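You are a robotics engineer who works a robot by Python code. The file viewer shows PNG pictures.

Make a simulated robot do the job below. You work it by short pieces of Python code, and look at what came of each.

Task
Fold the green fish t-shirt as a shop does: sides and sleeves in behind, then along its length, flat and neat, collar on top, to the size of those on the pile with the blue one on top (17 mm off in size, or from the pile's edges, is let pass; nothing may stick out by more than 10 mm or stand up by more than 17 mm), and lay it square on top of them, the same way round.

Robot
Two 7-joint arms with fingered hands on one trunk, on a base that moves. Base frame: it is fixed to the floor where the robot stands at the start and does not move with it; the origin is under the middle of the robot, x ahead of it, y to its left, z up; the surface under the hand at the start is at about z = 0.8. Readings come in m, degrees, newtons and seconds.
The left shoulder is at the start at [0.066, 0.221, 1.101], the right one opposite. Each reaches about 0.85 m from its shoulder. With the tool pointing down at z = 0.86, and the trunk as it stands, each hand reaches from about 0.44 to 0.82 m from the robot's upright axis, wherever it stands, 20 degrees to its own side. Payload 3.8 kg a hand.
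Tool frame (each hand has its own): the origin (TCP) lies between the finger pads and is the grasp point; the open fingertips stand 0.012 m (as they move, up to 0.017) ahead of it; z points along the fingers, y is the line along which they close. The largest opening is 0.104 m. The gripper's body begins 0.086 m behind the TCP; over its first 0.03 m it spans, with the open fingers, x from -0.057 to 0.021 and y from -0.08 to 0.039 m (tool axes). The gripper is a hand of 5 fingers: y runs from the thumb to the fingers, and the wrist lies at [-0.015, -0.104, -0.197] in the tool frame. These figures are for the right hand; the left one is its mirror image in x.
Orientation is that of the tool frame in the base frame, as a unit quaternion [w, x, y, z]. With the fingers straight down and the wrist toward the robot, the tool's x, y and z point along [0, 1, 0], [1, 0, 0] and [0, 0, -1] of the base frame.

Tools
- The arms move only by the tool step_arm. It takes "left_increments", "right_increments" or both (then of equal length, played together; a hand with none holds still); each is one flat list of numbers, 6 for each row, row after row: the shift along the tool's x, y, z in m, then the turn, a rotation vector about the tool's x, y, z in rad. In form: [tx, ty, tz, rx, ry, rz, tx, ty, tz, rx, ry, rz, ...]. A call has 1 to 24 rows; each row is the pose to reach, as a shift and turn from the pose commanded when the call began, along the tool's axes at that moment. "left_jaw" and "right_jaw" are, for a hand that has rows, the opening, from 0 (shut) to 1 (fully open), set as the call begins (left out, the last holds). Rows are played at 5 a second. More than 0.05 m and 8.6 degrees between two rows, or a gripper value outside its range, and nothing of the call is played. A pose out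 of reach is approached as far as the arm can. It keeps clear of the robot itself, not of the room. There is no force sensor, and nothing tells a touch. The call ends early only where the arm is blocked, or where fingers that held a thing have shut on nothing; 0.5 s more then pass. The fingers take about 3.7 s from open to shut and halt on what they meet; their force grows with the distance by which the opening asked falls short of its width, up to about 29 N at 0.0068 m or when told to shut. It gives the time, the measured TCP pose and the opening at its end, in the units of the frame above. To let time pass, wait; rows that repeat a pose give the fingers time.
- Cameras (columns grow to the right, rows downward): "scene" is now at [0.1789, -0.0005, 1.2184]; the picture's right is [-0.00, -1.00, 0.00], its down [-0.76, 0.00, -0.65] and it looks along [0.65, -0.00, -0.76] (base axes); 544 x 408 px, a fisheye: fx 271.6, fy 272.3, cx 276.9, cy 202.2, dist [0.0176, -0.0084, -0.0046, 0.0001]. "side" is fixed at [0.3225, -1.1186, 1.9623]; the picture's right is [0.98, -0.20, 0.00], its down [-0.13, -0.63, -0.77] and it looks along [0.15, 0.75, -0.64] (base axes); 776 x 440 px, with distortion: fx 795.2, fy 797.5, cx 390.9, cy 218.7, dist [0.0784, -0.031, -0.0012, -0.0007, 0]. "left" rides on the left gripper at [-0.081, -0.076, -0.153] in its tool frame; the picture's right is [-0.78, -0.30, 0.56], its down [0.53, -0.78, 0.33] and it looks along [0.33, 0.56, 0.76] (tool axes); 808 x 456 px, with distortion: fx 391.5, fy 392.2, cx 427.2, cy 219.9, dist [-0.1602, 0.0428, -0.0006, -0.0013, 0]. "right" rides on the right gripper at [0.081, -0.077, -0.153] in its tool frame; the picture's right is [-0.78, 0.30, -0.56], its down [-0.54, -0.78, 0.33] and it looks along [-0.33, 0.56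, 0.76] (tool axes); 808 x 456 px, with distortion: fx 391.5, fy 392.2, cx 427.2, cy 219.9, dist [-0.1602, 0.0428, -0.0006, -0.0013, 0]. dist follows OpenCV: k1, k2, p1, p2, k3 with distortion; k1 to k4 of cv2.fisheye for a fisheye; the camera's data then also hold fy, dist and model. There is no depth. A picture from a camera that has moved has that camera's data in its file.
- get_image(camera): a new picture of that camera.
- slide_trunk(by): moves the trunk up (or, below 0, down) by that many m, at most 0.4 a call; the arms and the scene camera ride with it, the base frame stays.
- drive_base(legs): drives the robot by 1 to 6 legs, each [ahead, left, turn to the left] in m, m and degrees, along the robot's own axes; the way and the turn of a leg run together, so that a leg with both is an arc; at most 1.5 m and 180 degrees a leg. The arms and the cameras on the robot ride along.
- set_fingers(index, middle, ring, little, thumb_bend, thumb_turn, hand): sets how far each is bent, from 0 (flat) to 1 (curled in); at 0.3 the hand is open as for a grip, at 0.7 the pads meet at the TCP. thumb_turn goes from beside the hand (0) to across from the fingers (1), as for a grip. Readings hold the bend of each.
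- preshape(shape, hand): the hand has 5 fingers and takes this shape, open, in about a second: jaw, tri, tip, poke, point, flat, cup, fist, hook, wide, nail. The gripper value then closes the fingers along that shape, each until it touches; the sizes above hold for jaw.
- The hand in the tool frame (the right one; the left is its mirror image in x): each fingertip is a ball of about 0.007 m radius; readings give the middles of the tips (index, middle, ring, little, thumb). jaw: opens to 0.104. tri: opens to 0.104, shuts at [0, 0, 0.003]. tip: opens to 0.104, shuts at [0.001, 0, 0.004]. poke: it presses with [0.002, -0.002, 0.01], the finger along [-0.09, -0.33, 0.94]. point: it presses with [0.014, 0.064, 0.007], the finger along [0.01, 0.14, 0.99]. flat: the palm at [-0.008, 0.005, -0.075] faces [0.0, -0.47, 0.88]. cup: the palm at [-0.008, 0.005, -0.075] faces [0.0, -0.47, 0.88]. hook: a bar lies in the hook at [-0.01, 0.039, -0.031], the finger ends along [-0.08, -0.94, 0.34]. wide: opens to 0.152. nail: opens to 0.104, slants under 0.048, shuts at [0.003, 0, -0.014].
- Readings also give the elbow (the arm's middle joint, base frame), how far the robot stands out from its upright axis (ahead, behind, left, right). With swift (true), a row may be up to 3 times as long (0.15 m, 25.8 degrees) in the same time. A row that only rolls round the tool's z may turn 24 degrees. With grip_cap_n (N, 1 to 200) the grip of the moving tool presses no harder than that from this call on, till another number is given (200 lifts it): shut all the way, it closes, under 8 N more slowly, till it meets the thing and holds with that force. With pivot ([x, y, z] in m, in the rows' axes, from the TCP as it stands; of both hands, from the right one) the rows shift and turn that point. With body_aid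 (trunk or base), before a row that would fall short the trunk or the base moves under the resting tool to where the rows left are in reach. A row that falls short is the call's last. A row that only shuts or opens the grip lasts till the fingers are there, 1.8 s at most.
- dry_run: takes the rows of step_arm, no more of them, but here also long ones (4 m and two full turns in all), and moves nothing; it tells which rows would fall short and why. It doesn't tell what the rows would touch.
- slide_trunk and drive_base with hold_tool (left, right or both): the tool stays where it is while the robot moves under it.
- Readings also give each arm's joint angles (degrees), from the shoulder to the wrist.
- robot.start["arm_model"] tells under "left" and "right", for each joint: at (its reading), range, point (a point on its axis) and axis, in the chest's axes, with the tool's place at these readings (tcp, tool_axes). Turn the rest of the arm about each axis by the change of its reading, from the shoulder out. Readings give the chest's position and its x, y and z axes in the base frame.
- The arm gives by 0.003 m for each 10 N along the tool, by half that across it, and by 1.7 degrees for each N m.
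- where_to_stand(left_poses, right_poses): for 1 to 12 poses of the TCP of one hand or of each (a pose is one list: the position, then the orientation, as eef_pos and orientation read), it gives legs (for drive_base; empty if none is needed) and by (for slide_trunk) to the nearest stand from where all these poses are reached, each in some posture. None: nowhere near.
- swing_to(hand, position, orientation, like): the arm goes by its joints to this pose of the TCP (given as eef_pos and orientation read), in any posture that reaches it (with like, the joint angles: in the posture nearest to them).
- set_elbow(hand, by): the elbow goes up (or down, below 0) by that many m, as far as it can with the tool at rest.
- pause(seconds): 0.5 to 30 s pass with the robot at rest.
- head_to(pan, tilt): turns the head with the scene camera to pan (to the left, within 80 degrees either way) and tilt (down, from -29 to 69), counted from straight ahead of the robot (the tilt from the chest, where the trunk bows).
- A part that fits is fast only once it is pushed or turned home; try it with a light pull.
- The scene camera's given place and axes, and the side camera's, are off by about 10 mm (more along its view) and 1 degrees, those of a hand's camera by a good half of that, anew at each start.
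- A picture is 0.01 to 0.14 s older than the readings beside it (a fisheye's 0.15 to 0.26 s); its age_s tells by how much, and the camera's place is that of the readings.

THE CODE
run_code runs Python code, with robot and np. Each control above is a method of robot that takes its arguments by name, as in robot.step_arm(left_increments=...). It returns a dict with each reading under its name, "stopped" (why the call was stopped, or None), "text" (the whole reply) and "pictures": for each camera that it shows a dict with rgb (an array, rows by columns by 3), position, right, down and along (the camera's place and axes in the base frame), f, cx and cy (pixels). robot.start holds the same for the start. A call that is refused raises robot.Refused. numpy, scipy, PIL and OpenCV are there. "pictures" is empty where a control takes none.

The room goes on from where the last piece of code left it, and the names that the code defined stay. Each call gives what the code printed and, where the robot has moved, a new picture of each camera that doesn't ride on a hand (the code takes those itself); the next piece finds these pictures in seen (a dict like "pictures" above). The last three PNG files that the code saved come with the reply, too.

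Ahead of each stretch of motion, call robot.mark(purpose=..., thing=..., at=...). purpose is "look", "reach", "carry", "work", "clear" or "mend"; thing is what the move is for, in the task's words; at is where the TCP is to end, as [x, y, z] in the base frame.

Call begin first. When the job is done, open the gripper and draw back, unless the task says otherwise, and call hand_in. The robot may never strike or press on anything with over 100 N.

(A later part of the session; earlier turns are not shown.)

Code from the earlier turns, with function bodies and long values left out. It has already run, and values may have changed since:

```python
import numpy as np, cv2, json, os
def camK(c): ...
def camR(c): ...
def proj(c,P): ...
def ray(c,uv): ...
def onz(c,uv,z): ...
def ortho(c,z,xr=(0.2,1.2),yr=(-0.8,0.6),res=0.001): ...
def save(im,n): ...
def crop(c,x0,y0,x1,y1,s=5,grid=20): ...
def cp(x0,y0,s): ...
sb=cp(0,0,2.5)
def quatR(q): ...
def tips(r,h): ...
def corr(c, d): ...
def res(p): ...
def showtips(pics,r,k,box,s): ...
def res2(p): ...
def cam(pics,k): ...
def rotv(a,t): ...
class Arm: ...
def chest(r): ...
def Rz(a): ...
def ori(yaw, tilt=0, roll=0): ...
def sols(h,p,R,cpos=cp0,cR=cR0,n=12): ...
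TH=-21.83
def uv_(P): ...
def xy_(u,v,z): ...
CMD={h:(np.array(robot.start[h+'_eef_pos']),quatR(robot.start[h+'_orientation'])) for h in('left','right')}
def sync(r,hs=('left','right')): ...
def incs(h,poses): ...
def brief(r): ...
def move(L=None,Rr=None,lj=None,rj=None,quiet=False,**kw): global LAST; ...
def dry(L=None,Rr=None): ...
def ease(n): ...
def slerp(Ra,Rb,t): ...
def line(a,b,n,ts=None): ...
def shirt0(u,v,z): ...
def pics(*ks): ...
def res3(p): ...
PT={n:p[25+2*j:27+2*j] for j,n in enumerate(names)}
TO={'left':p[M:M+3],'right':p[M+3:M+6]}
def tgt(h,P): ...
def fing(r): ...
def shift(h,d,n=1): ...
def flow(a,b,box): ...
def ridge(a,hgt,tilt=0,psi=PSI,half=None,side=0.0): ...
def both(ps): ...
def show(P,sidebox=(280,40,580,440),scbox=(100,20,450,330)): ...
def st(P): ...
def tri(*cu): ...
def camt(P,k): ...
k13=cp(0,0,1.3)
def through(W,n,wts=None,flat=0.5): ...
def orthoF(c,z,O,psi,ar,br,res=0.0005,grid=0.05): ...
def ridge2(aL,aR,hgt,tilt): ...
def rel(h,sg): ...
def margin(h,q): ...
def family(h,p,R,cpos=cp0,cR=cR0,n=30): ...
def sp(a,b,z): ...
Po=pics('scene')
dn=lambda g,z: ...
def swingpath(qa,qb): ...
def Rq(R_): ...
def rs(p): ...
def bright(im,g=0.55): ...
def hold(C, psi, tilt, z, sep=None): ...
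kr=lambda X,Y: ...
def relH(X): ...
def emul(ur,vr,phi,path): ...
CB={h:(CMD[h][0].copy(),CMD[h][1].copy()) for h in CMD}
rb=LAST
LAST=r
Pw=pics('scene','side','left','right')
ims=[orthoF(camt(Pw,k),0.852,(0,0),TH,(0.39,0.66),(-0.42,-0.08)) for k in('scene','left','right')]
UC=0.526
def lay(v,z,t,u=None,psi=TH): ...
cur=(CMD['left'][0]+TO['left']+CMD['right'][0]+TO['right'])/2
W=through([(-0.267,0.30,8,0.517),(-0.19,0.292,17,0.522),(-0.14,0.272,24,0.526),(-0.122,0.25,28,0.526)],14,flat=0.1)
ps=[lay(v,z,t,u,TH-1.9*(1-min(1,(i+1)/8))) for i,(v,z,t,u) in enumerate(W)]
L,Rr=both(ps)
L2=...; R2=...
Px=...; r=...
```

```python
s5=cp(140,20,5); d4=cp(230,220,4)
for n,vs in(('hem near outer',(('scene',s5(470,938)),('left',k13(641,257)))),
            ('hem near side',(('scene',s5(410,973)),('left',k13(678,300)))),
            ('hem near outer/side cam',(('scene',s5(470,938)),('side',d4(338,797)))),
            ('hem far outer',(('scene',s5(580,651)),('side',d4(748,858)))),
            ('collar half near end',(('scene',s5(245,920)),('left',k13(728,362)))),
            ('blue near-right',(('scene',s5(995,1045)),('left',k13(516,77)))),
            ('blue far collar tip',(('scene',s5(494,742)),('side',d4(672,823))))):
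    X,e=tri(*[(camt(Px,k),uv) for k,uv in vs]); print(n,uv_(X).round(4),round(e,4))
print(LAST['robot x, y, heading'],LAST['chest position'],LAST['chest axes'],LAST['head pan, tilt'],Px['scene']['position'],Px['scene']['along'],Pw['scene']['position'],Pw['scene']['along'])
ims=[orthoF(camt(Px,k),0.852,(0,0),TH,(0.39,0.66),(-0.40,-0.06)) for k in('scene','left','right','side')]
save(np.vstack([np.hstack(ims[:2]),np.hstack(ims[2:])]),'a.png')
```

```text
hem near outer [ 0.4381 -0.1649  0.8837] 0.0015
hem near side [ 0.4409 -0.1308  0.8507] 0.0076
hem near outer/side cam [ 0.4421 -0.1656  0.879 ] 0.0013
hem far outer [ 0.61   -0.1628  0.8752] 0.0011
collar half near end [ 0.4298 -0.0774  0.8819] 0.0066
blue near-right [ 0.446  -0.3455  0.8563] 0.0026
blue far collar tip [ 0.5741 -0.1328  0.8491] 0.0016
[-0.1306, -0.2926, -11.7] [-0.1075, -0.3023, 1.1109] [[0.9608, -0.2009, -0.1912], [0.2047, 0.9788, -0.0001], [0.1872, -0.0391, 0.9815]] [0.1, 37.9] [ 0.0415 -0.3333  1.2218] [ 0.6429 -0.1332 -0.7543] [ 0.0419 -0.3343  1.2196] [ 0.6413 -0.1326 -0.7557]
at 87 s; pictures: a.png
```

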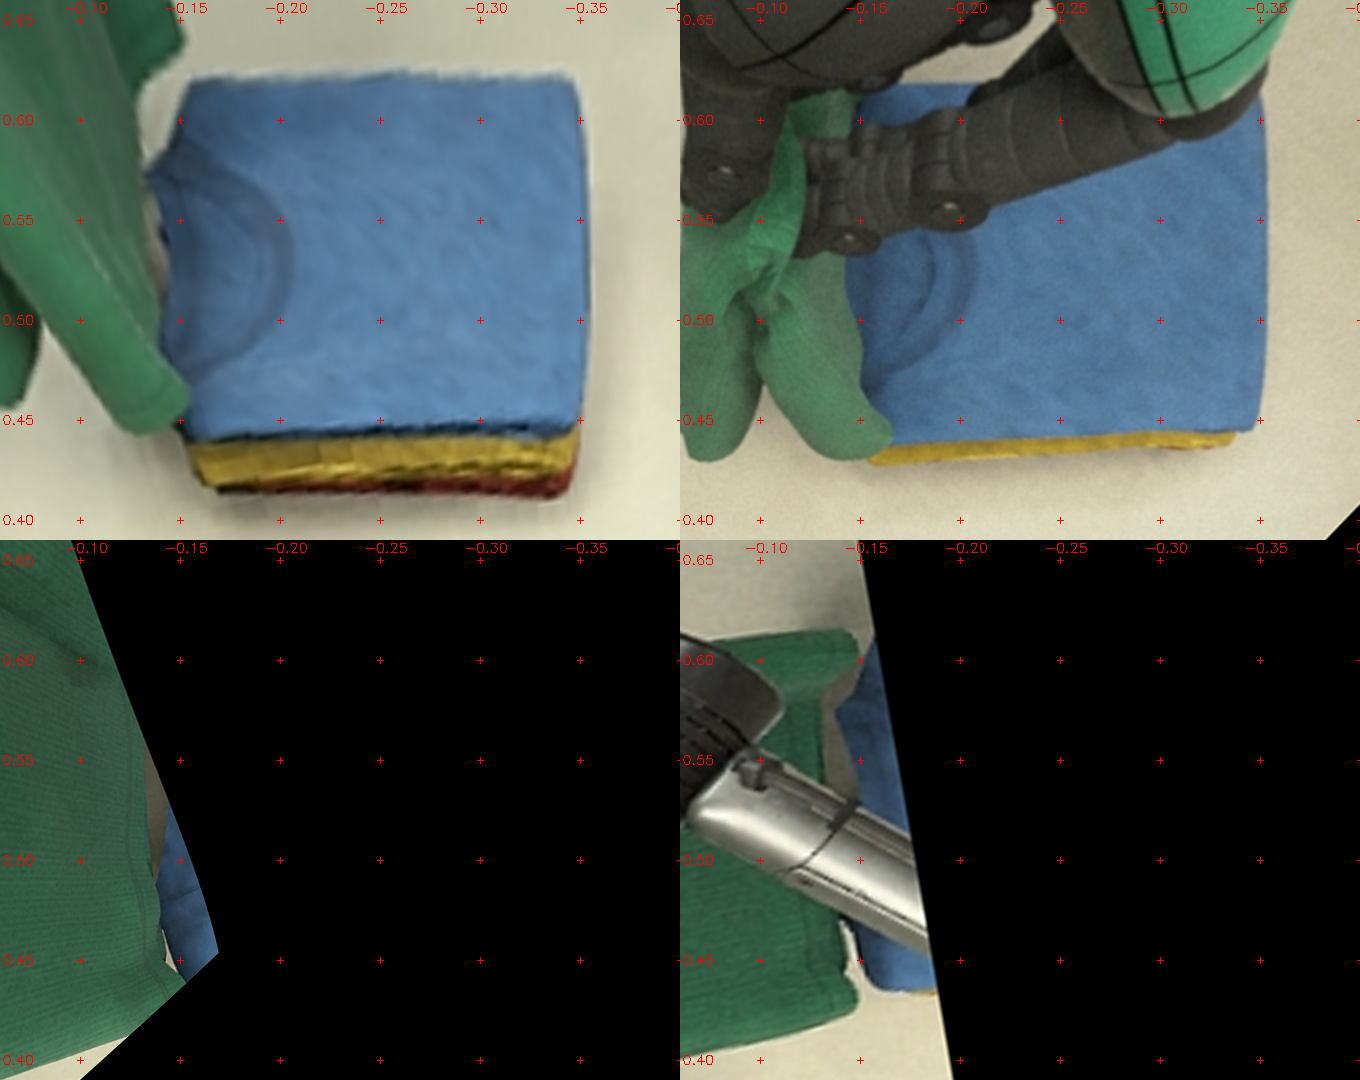

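```python
UC=0.528
W=through([(-0.122,0.25,28),(-0.122,0.226,28),(-0.135,0.2185,29),(-0.16,0.215,30),(-0.205,0.200,33),(-0.25,0.172,37)],17,flat=0.3)
L,Rr=both([lay(*w) for w in W]); r=dry(L,Rr)
if 'short' not in r['text']:
    robot.mark(purpose='carry',thing='green fish t-shirt, lay it on the pile, hem half underneath',at=[float(x) for x in lay(-0.338,0.066,42)[1][0]])
    r=move(L,Rr)
    Py=pics('scene','side','left','right')
    save(crop(Py['scene'],180,60,380,260,6),'a.png')
    save(np.vstack([cv2.resize(Py[h]['rgb'],None,fx=1.3,fy=1.3,interpolation=cv2.INTER_CUBIC) for h in('left','right')]),'c.png')
    save(crop(Py['side'],250,300,470,440,4),'b.png')
```

```text
every row is in reach
left fingertips at the last pose, as now bent (base frame): [[0.33, -0.407, 0.983], [0.342, -0.412, 0.983], [0.361, -0.419, 0.987], [0.372, -0.432, 0.997], [0.34, -0.395, 0.994]]
right fingertips at the last pose, as now bent (base frame): [[0.451, -0.445, 0.985], [0.47, -0.452, 0.983], [0.481, -0.466, 0.985], [0.491, -0.477, 0.996], [0.453, -0.462, 0.977]]
t 91.0 stopped None
left uvz [ 0.464  -0.2558  0.9883] err [-0.8 -2.   1.3] [-0.2  0.3  0. ] open 0.0 elbow [ 0.293 -0.024  1.153] q [110.9, 10.1, -84.2, 79.1, 98.4, -98.9, -29.8]
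right uvz [ 0.5913 -0.2535  0.9861] err [-1.7 -1.3  0.7] [ 0.   0.4 -0.1] open 0.0 elbow [ 0.343 -0.631  0.99 ] q [70.8, 33.0, -43.9, 77.2, 116.3, -61.9, -57.0]
at 91 s; pictures: scene, side, a.png, c.png, b.png
```

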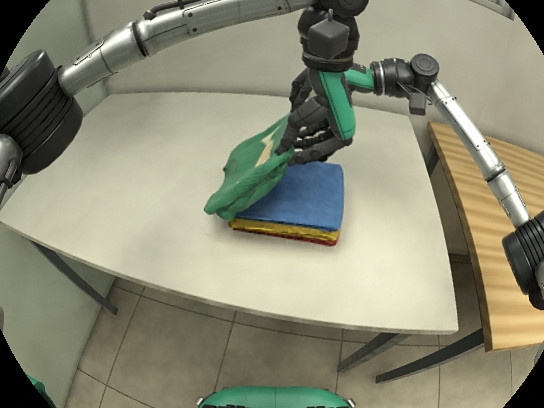

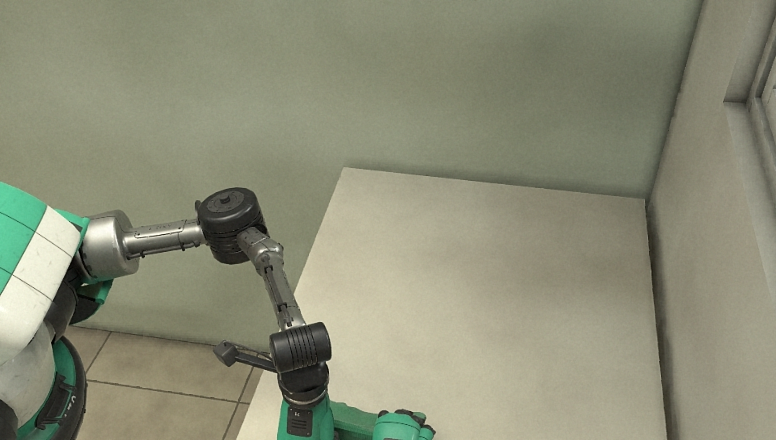

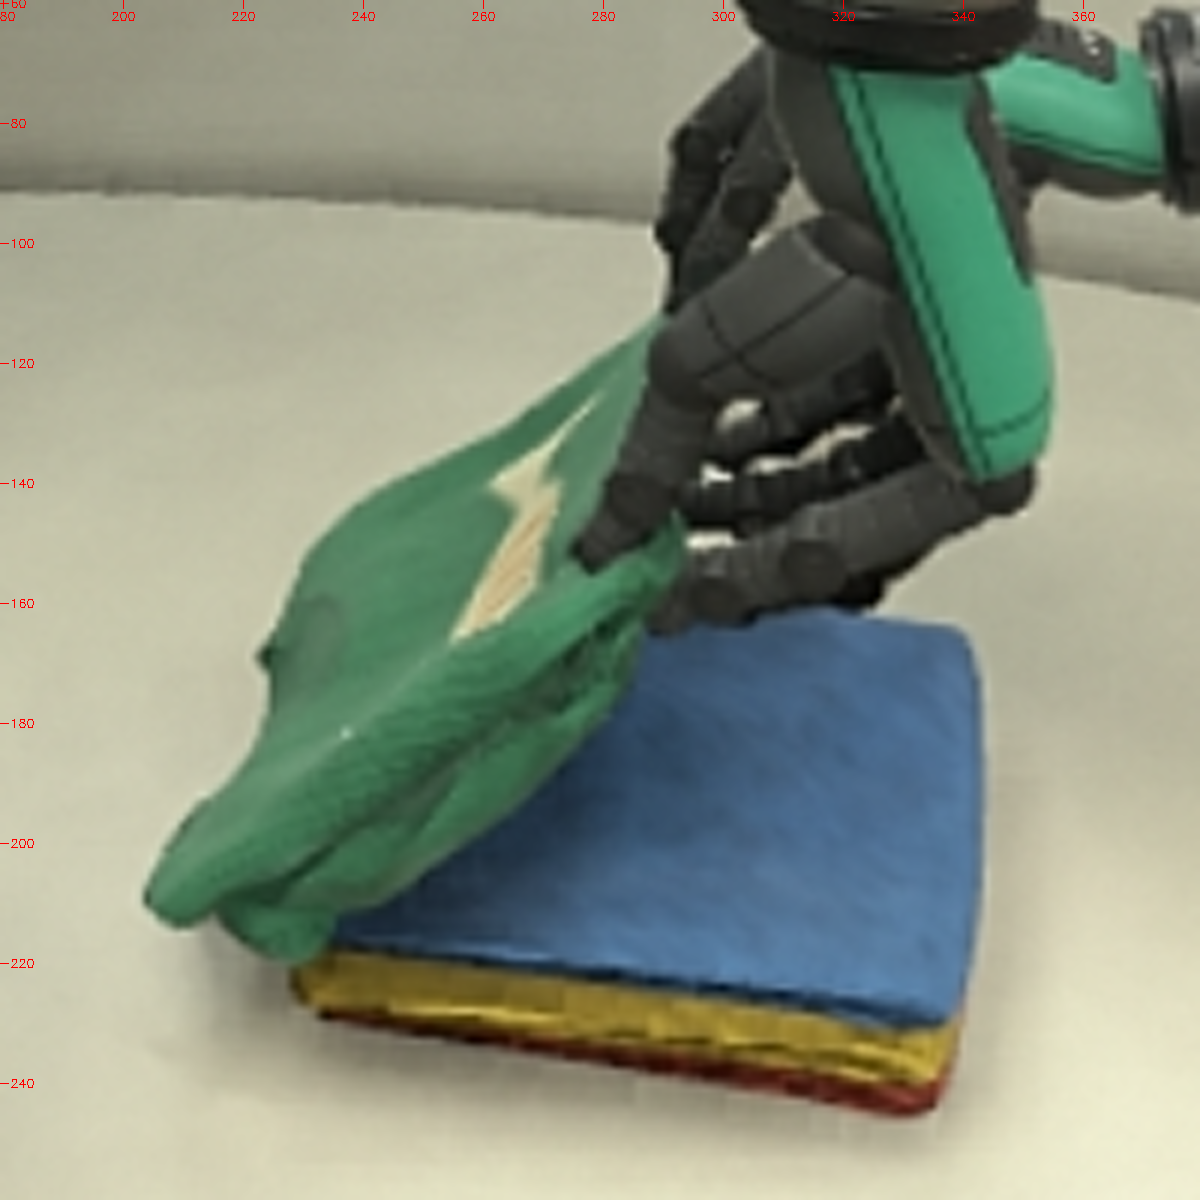

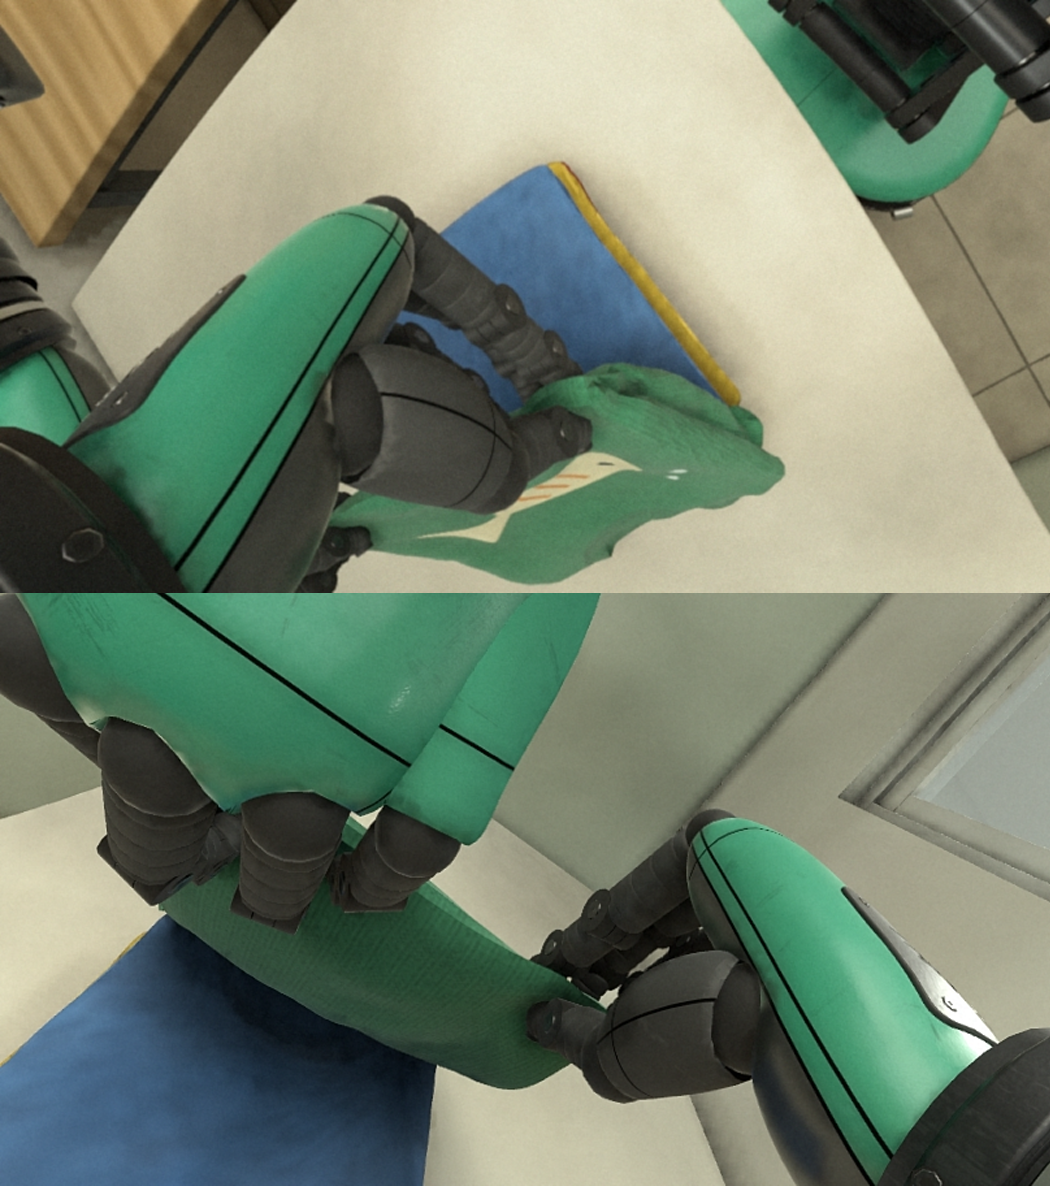

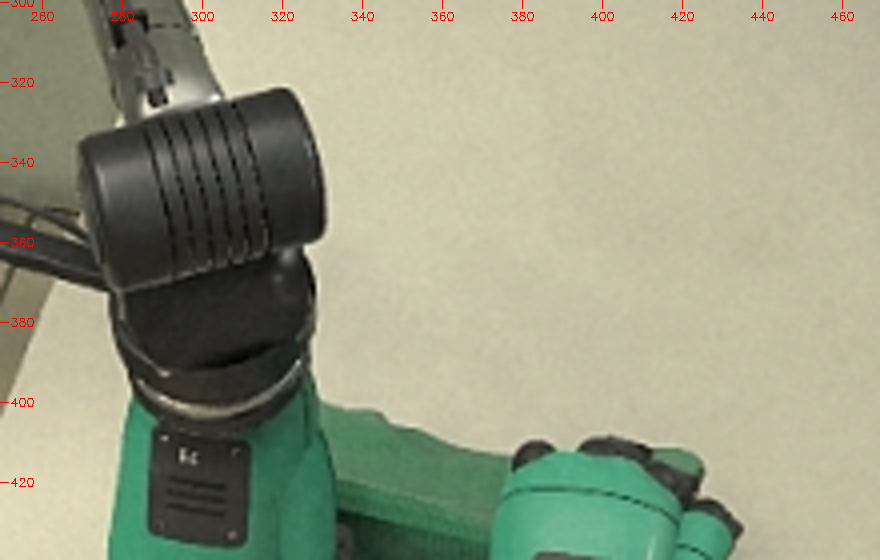

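```python
W=through([(-0.25,0.172,37),(-0.287,0.137,40),(-0.316,0.100,42),(-0.329,0.072,42)],11,flat=0.3)
L,Rr=both([lay(*w) for w in W]); r=dry(L,Rr)
if 'short' not in r['text']:
    r=move(L,Rr)
    Pz=pics('scene','side','left','right')
    save(crop(Pz['scene'],200,100,400,260,6),'a.png')
    save(np.vstack([cv2.resize(Pz[h]['rgb'],None,fx=1.3,fy=1.3,interpolation=cv2.INTER_CUBIC) for h in('left','right')]),'c.png')
    ims=[orthoF(camt(Pz,k),0.868,(0,0),TH,(0.39,0.66),(-0.42,-0.08)) for k in('scene','left','side')]+[orthoF(camt(Px,'scene'),0.852,(0,0),TH,(0.39,0.66),(-0.42,-0.08))]
    save(np.vstack([np.hstack(ims[:2]),np.hstack(ims[2:])]),'b.png')
```

```text
every row is in reach
left fingertips at the last pose, as now bent (base frame): [[0.301, -0.479, 0.883], [0.313, -0.484, 0.883], [0.331, -0.492, 0.887], [0.342, -0.506, 0.896], [0.31, -0.469, 0.895]]
right fingertips at the last pose, as now bent (base frame): [[0.421, -0.519, 0.886], [0.44, -0.525, 0.885], [0.451, -0.539, 0.886], [0.461, -0.551, 0.895], [0.423, -0.534, 0.877]]
t 93.7 stopped None
left uvz [ 0.464  -0.3335  0.8879] err [-0.4 -1.   1.2] [ 0.   0.  -0.1] open 0.0 elbow [ 0.306 -0.108  1.114] q [104.0, -6.4, -92.9, 67.3, 91.7, -92.6, -26.6]
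right uvz [ 0.5904 -0.3336  0.8864] err [-2.8 -1.7  0.7] [-0.   0.4 -0.4] open 0.0 elbow [ 0.299 -0.664  0.944] q [54.8, 38.3, -36.2, 73.6, 125.3, -66.2, -76.9]
at 94 s; pictures: scene, side, a.png, c.png, b.png
```

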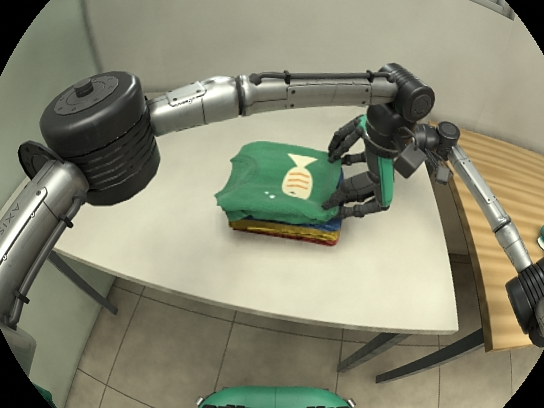

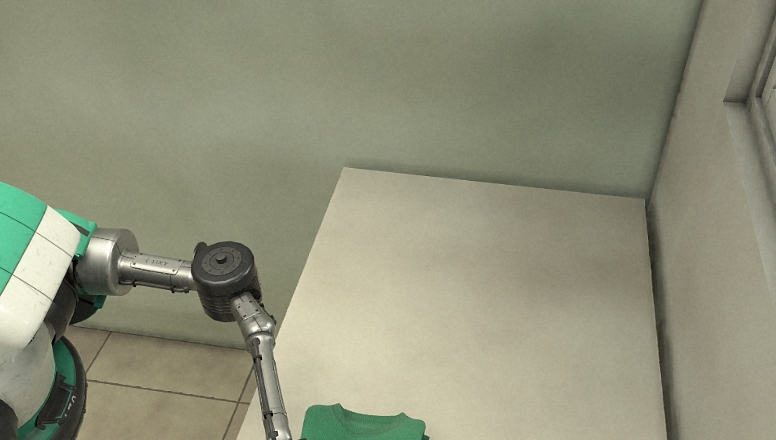

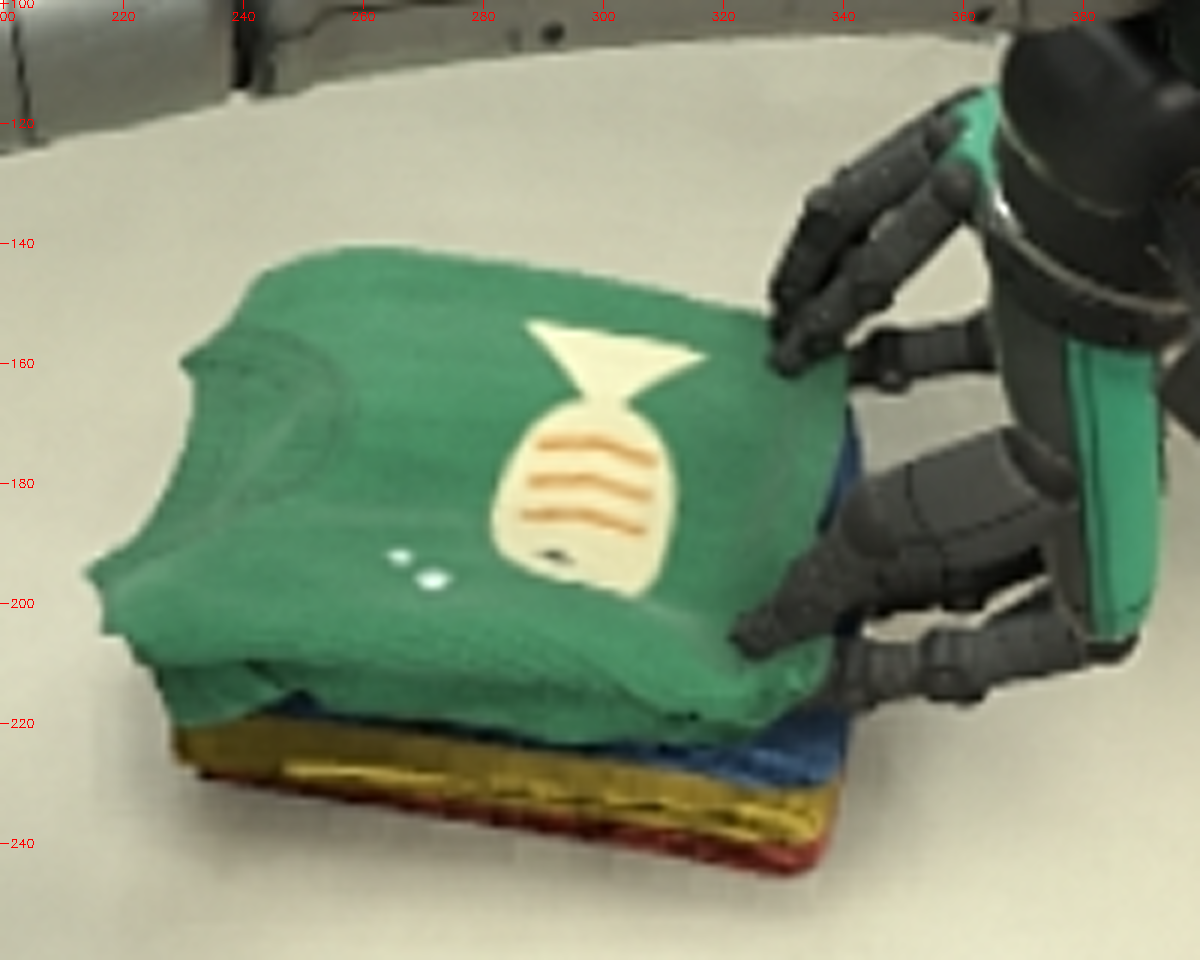

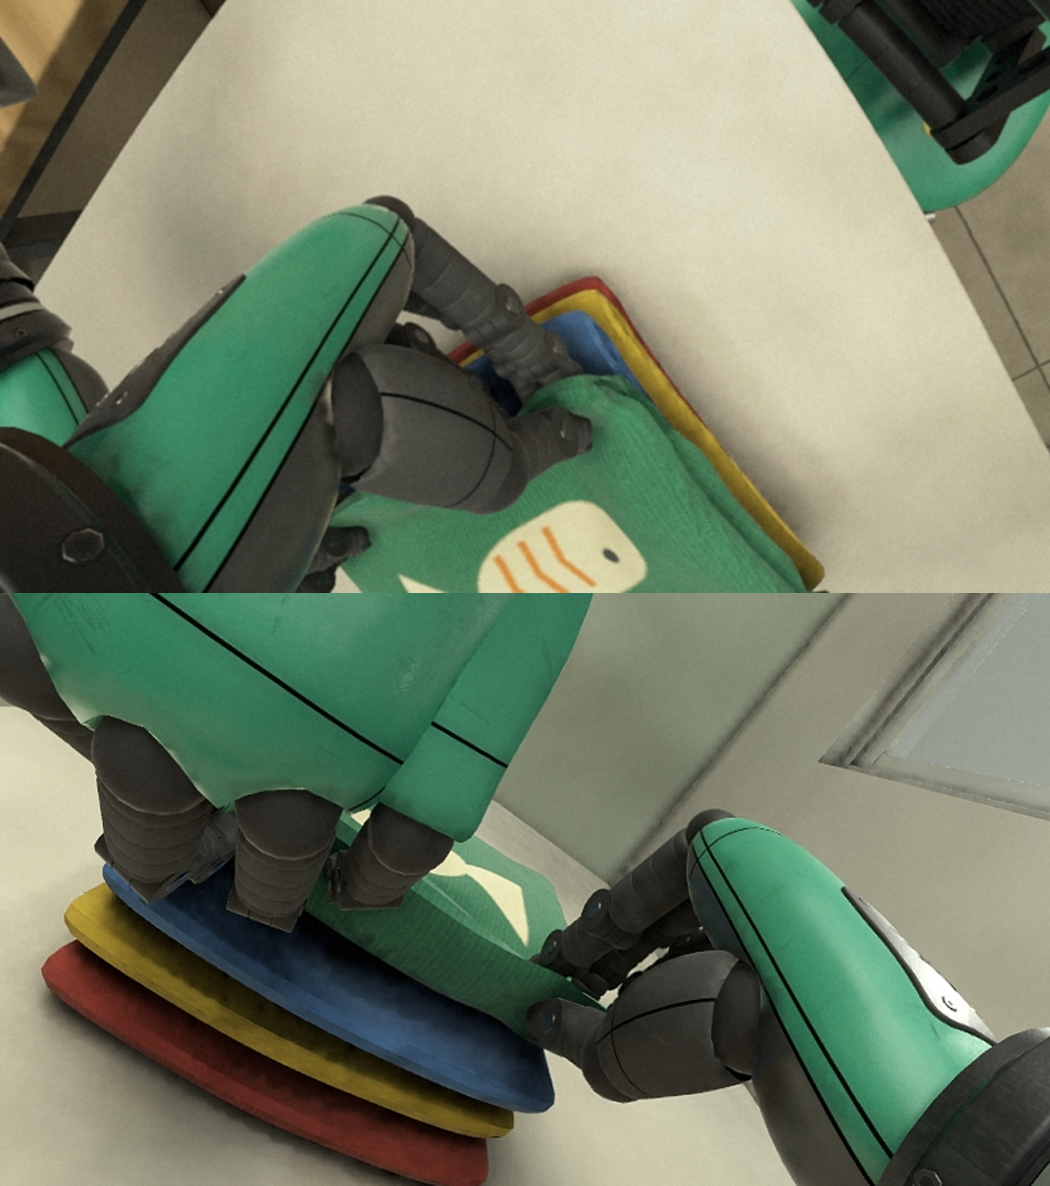

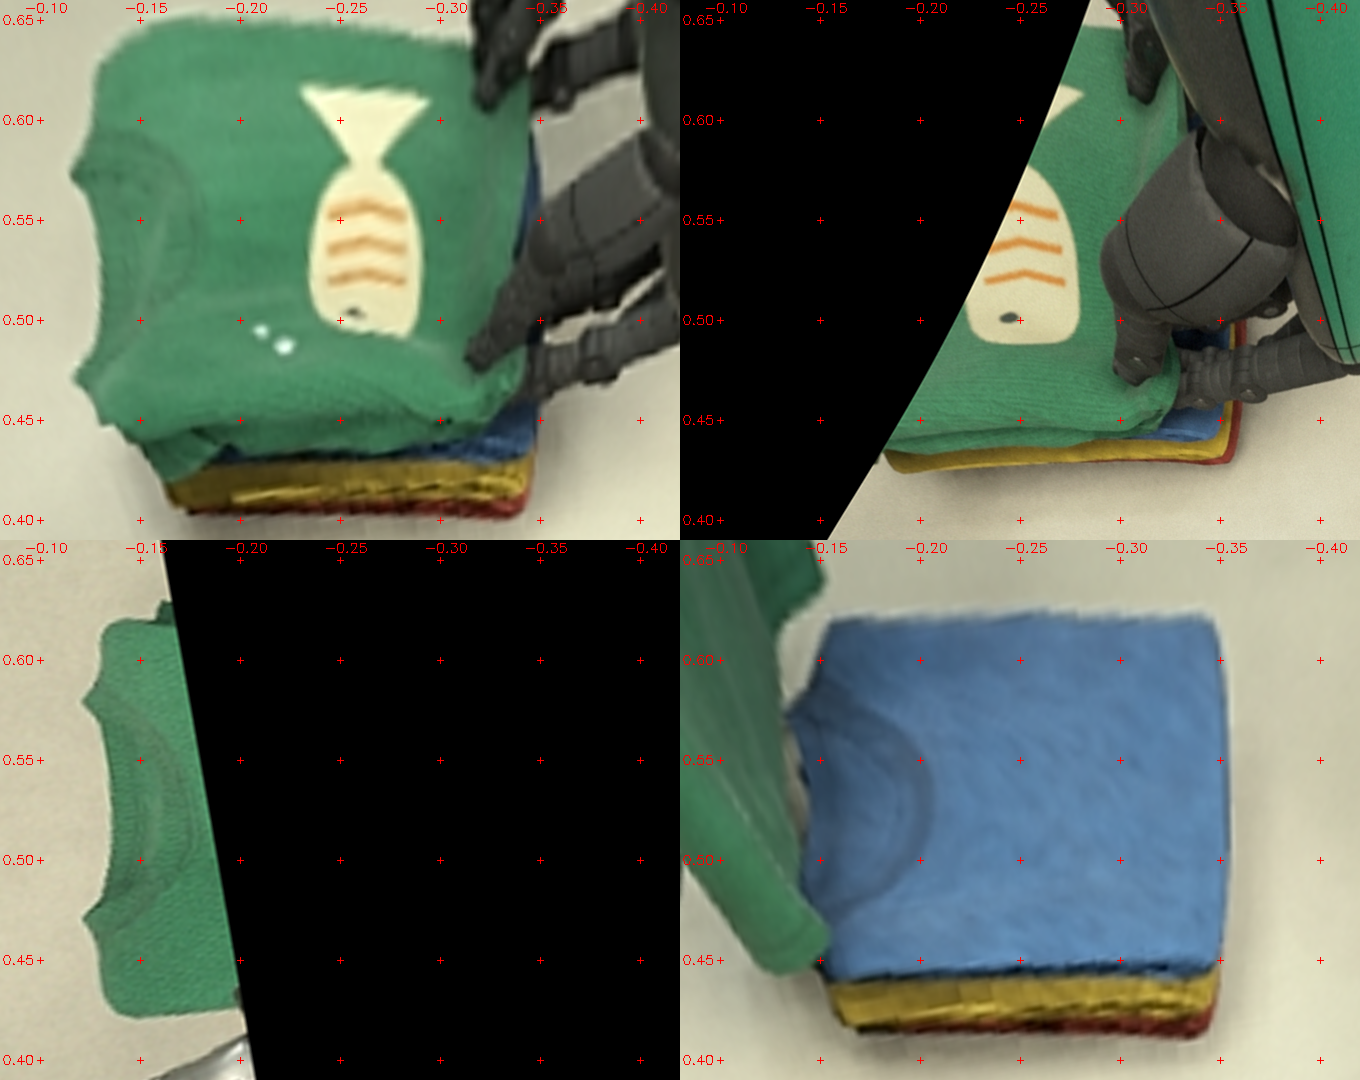

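```python
s6=cp(200,100,6)
save(crop(Pz['side'],285,390,445,440,9,10),'a.png')
save(bright(crop(Pz['left'],330,190,680,456,4),0.8),'b.png')
for n,vs in(('eye',(('scene',s6(553,556)),('left',k13(610,555)))),
            ('t2',(('scene',s6(708,356)),('left',k13(398,573)))),
            ('t2r',(('scene',s6(708,356)),('right',kr(527,947)))),
            ('t1r',(('scene',s6(524,320)),('right',kr(520,887)))),
            ('colN',(('scene',s6(84,571)),('side',(340.5,402.5)))),
            ('colF',(('scene',s6(179,361)),('side',(403,411.5))))):
    X,e=tri(*[(camt(Pz,k),uv) for k,uv in vs]); print(n,uv_(X).round(4),round(e,4))
```

```text
eye [ 0.4895 -0.2575  0.884 ] 0.0009
t2 [ 0.5821 -0.2952  0.891 ] 0.0007
t2r [ 0.5855 -0.2952  0.8862] 0.001
t1r [ 0.5856 -0.2332  0.8908] 0.0013
colN [ 0.4735 -0.1155  0.8636] 0.0013
colF [ 0.5796 -0.1126  0.8606] 0.0016
at 94 s; pictures: a.png, b.png
```

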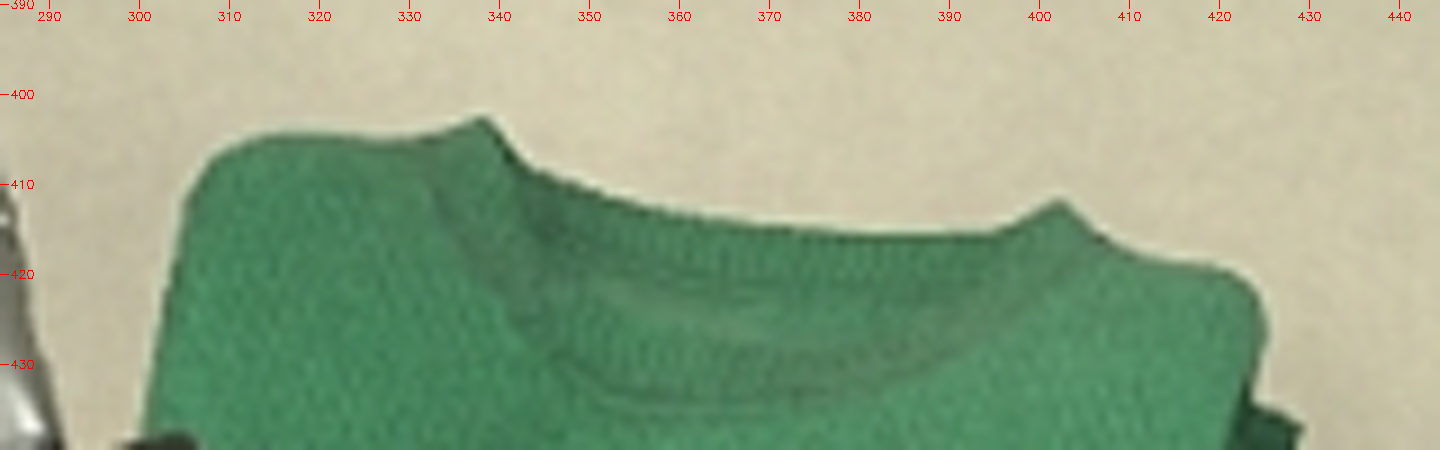

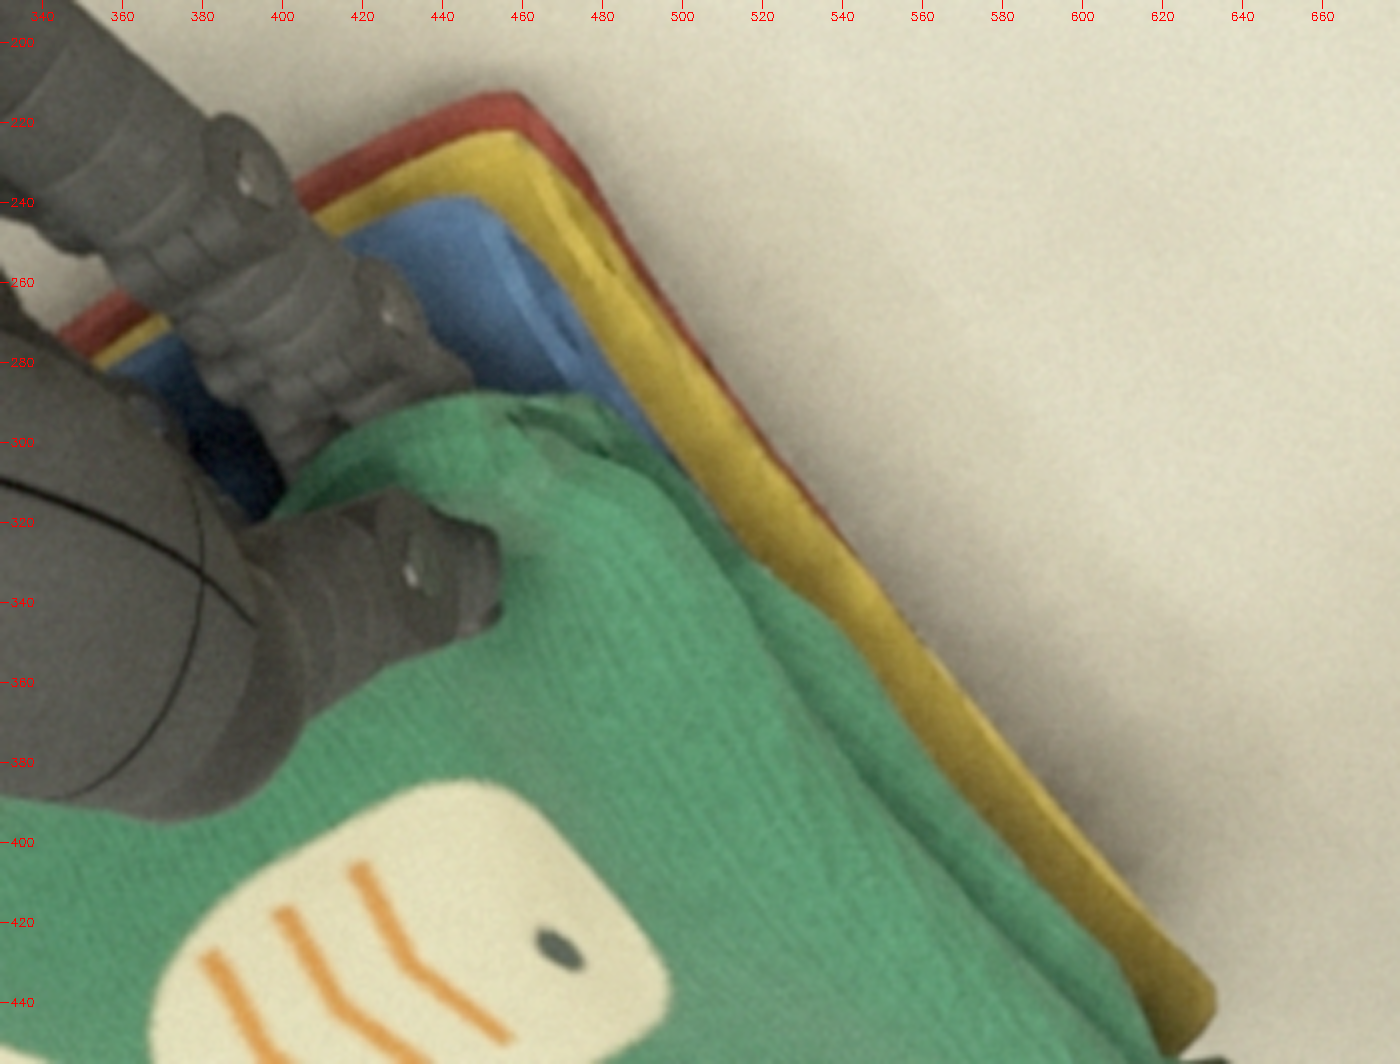

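```python
UC=0.530
W=through([(-0.329,0.072,42),(-0.338,0.069,43),(-0.3445,0.066,44)],5,flat=0.2)
L,Rr=both([lay(*w) for w in W]); r=dry(L,Rr)
if 'short' not in r['text']:
    r=move(L,Rr)
    Qa=pics('scene','side','left','right')
    save(crop(Qa['scene'],200,100,400,260,6),'a.png')
    save(np.vstack([cv2.resize(Qa[h]['rgb'],None,fx=1.3,fy=1.3,interpolation=cv2.INTER_CUBIC) for h in('left','right')]),'c.png')
    ims=[orthoF(camt(Qa,k),0.868,(0,0),TH,(0.39,0.66),(-0.42,-0.08)) for k in('scene','left','side')]+[orthoF(camt(Px,'scene'),0.852,(0,0),TH,(0.39,0.66),(-0.42,-0.08))]
    save(np.vstack([np.hstack(ims[:2]),np.hstack(ims[2:])]),'b.png')
```

```text
every row is in reach
left fingertips at the last pose, as now bent (base frame): [[0.297, -0.494, 0.877], [0.309, -0.499, 0.877], [0.327, -0.507, 0.881], [0.338, -0.521, 0.889], [0.306, -0.484, 0.889]]
right fingertips at the last pose, as now bent (base frame): [[0.417, -0.534, 0.881], [0.436, -0.54, 0.879], [0.446, -0.554, 0.88], [0.457, -0.567, 0.889], [0.42, -0.549, 0.871]]
t 95.4 stopped None
left uvz [ 0.4658 -0.349   0.8822] err [-0.7 -1.1  1.6] [ 0.2  0.1 -0.1] open 0.0 elbow [ 0.304 -0.134  1.11 ] q [103.5, -11.6, -93.8, 61.2, 90.9, -93.6, -27.6]
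right uvz [ 0.5923 -0.348   0.881 ] err [-2.4 -0.6  1.2] [ 0.1  0.5 -0.3] open 0.0 elbow [ 0.295 -0.666  0.939] q [53.1, 38.4, -34.1, 71.4, 127.5, -68.3, -80.1]
at 95 s; pictures: scene, side, a.png, c.png, b.png
```

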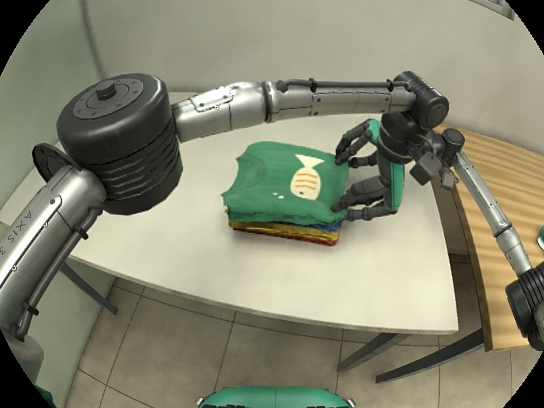

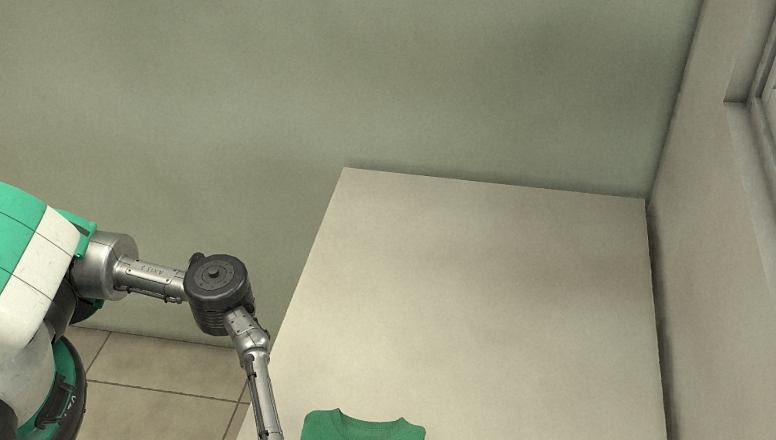

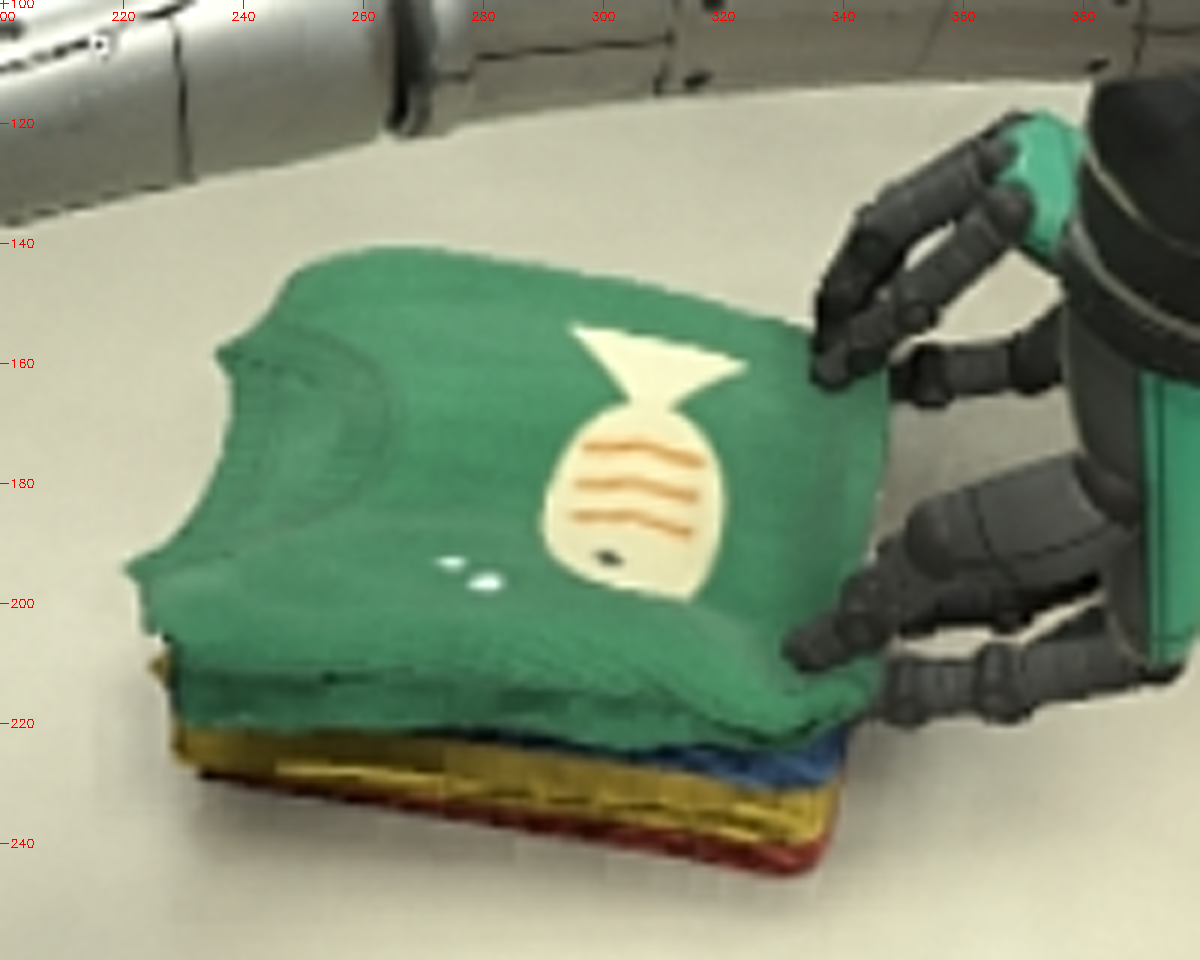

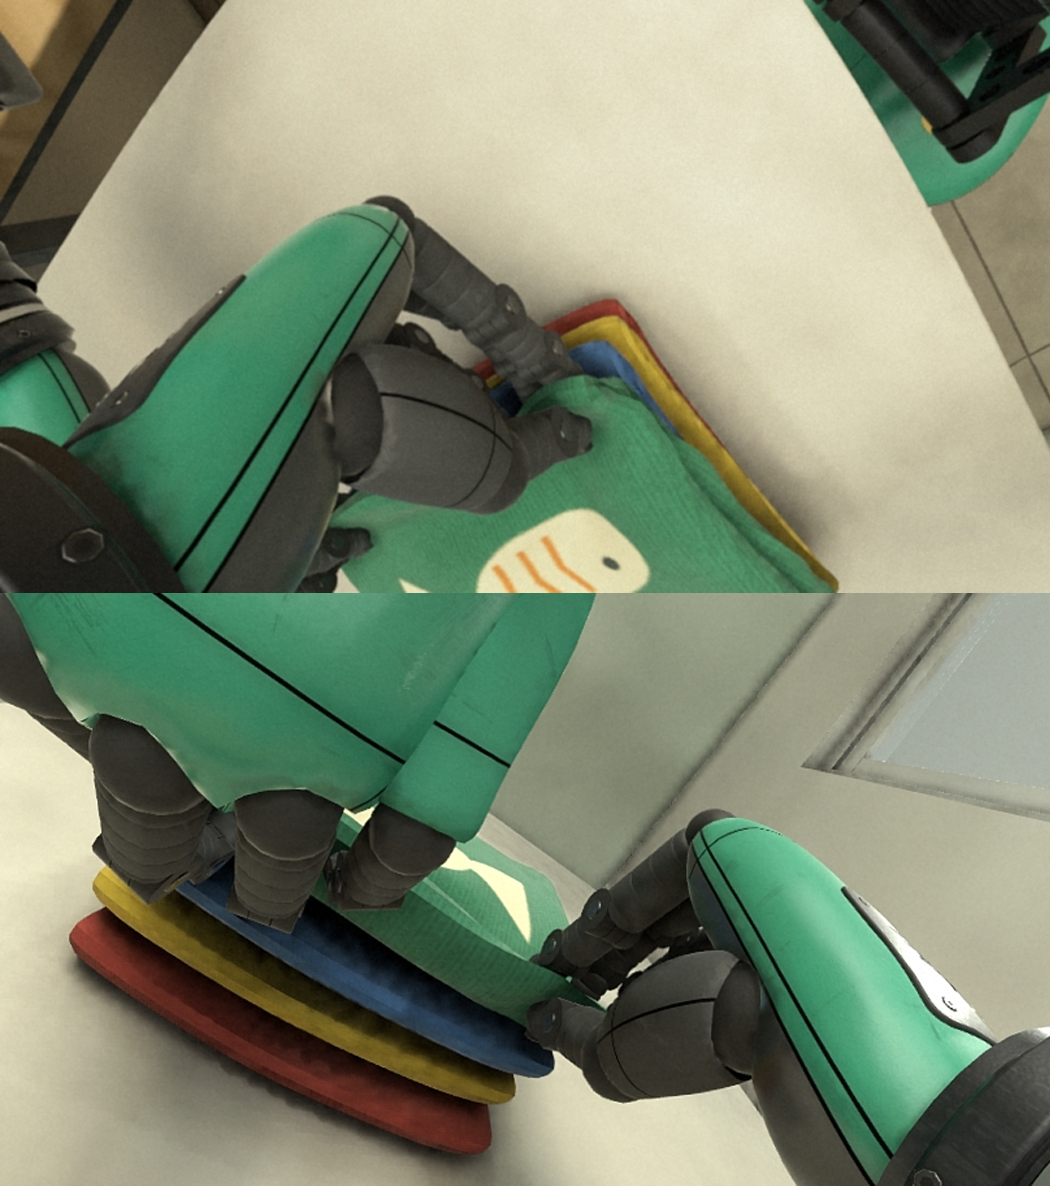

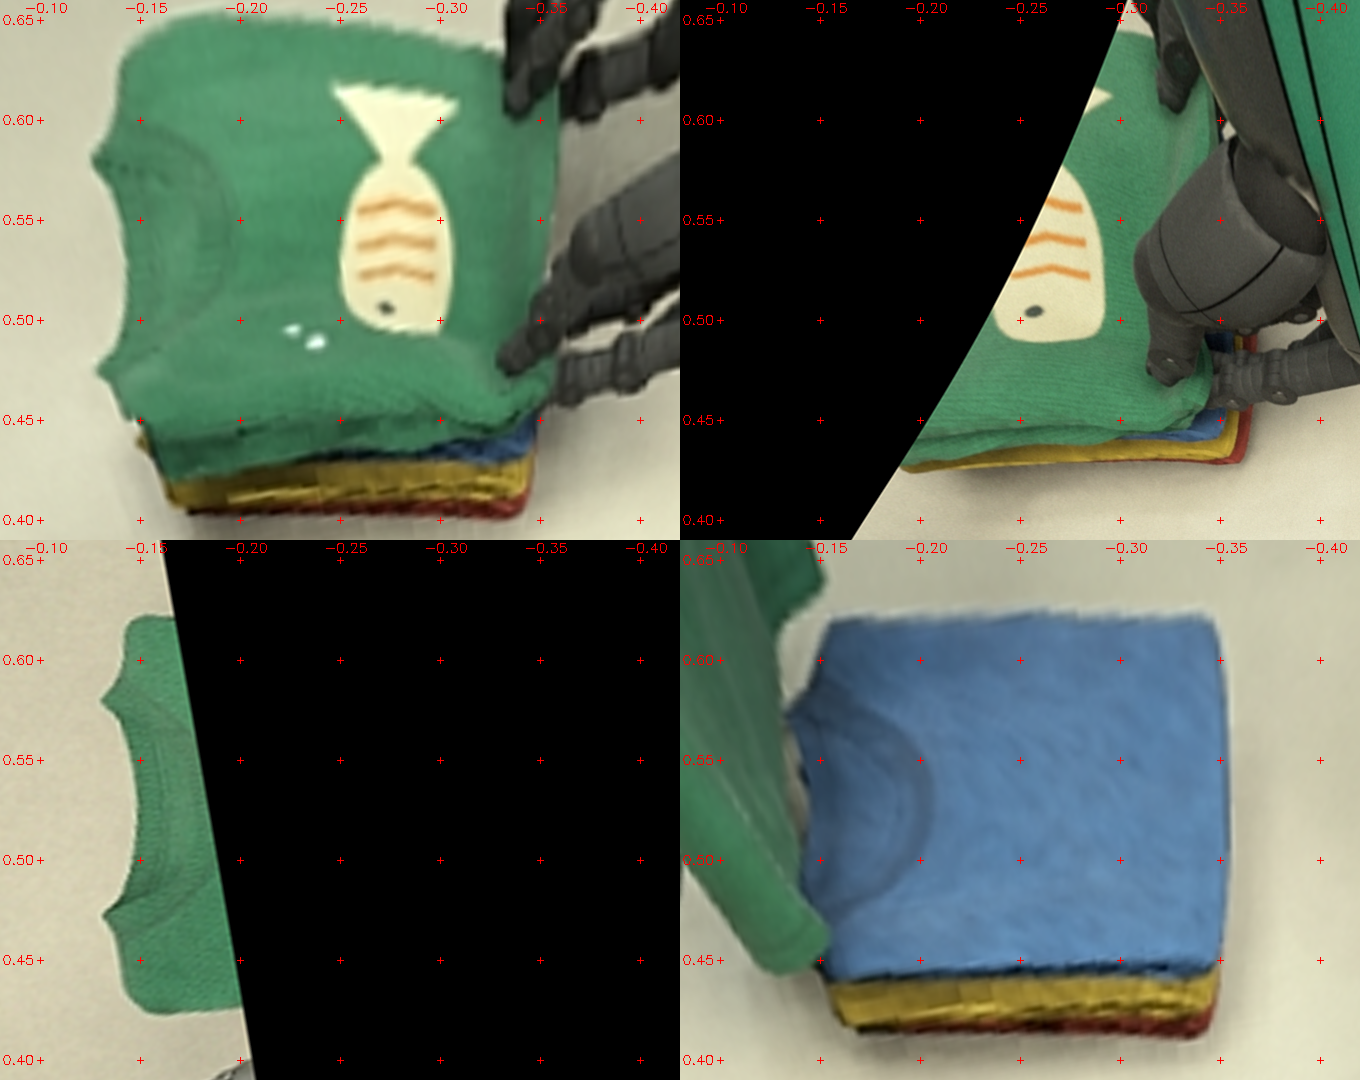

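```python
W=through([(-0.3445,0.066,44),(-0.346,0.070,44),(-0.356,0.072,44),(-0.378,0.075,41),(-0.392,0.095,34),(-0.392,0.135,25)],14,flat=0.0)
L,Rr=both([lay(-0.3445,0.0675,44),lay(-0.3445,0.069,44)]+[lay(v,max(z,0.0695),t) for v,z,t in W]); r=dry(L,Rr)
if 'short' not in r['text']:
    robot.mark(purpose='clear',thing='green fish t-shirt on the pile',at=[float(x) for x in Rr[-1][0]])
    r=move(L,Rr,0.2,0.2)
    Qb=pics('scene','side','left','right')
    save(crop(Qb['scene'],200,100,400,260,6),'a.png')
    save(np.vstack([cv2.resize(Qb[h]['rgb'],None,fx=1.3,fy=1.3,interpolation=cv2.INTER_CUBIC) for h in('left','right')]),'c.png')
    ims=[orthoF(camt(Qb,k),0.875,(0,0),TH,(0.39,0.66),(-0.42,-0.08)) for k in('scene','left','side','right')]
    save(np.vstack([np.hstack(ims[:2]),np.hstack(ims[2:])]),'b.png')
```

```text
every row is in reach
left fingertips at the last pose, as now bent (base frame): [[0.279, -0.54, 0.947], [0.291, -0.546, 0.947], [0.31, -0.552, 0.952], [0.321, -0.563, 0.962], [0.289, -0.528, 0.954]]
right fingertips at the last pose, as now bent (base frame): [[0.4, -0.578, 0.946], [0.418, -0.584, 0.944], [0.429, -0.598, 0.948], [0.441, -0.607, 0.959], [0.401, -0.595, 0.941]]
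t 98.9 stopped None
left uvz [ 0.4653 -0.397   0.9523] err [-1.  -0.6  1.5] [ 0.2  0.3 -0.1] open 0.0215 elbow [ 0.304 -0.112  1.137] q [107.9, -7.2, -85.2, 64.6, 100.1, -85.9, -27.5]
right uvz [ 0.593  -0.3956  0.9481] err [-2.1 -1.7  0.5] [-0.   0.2 -0.2] open 0.0211 elbow [ 0.313 -0.695  1.003] q [67.8, 46.9, -40.6, 78.0, 116.4, -75.5, -61.5]
at 99 s; pictures: scene, side, a.png, c.png, b.png
```

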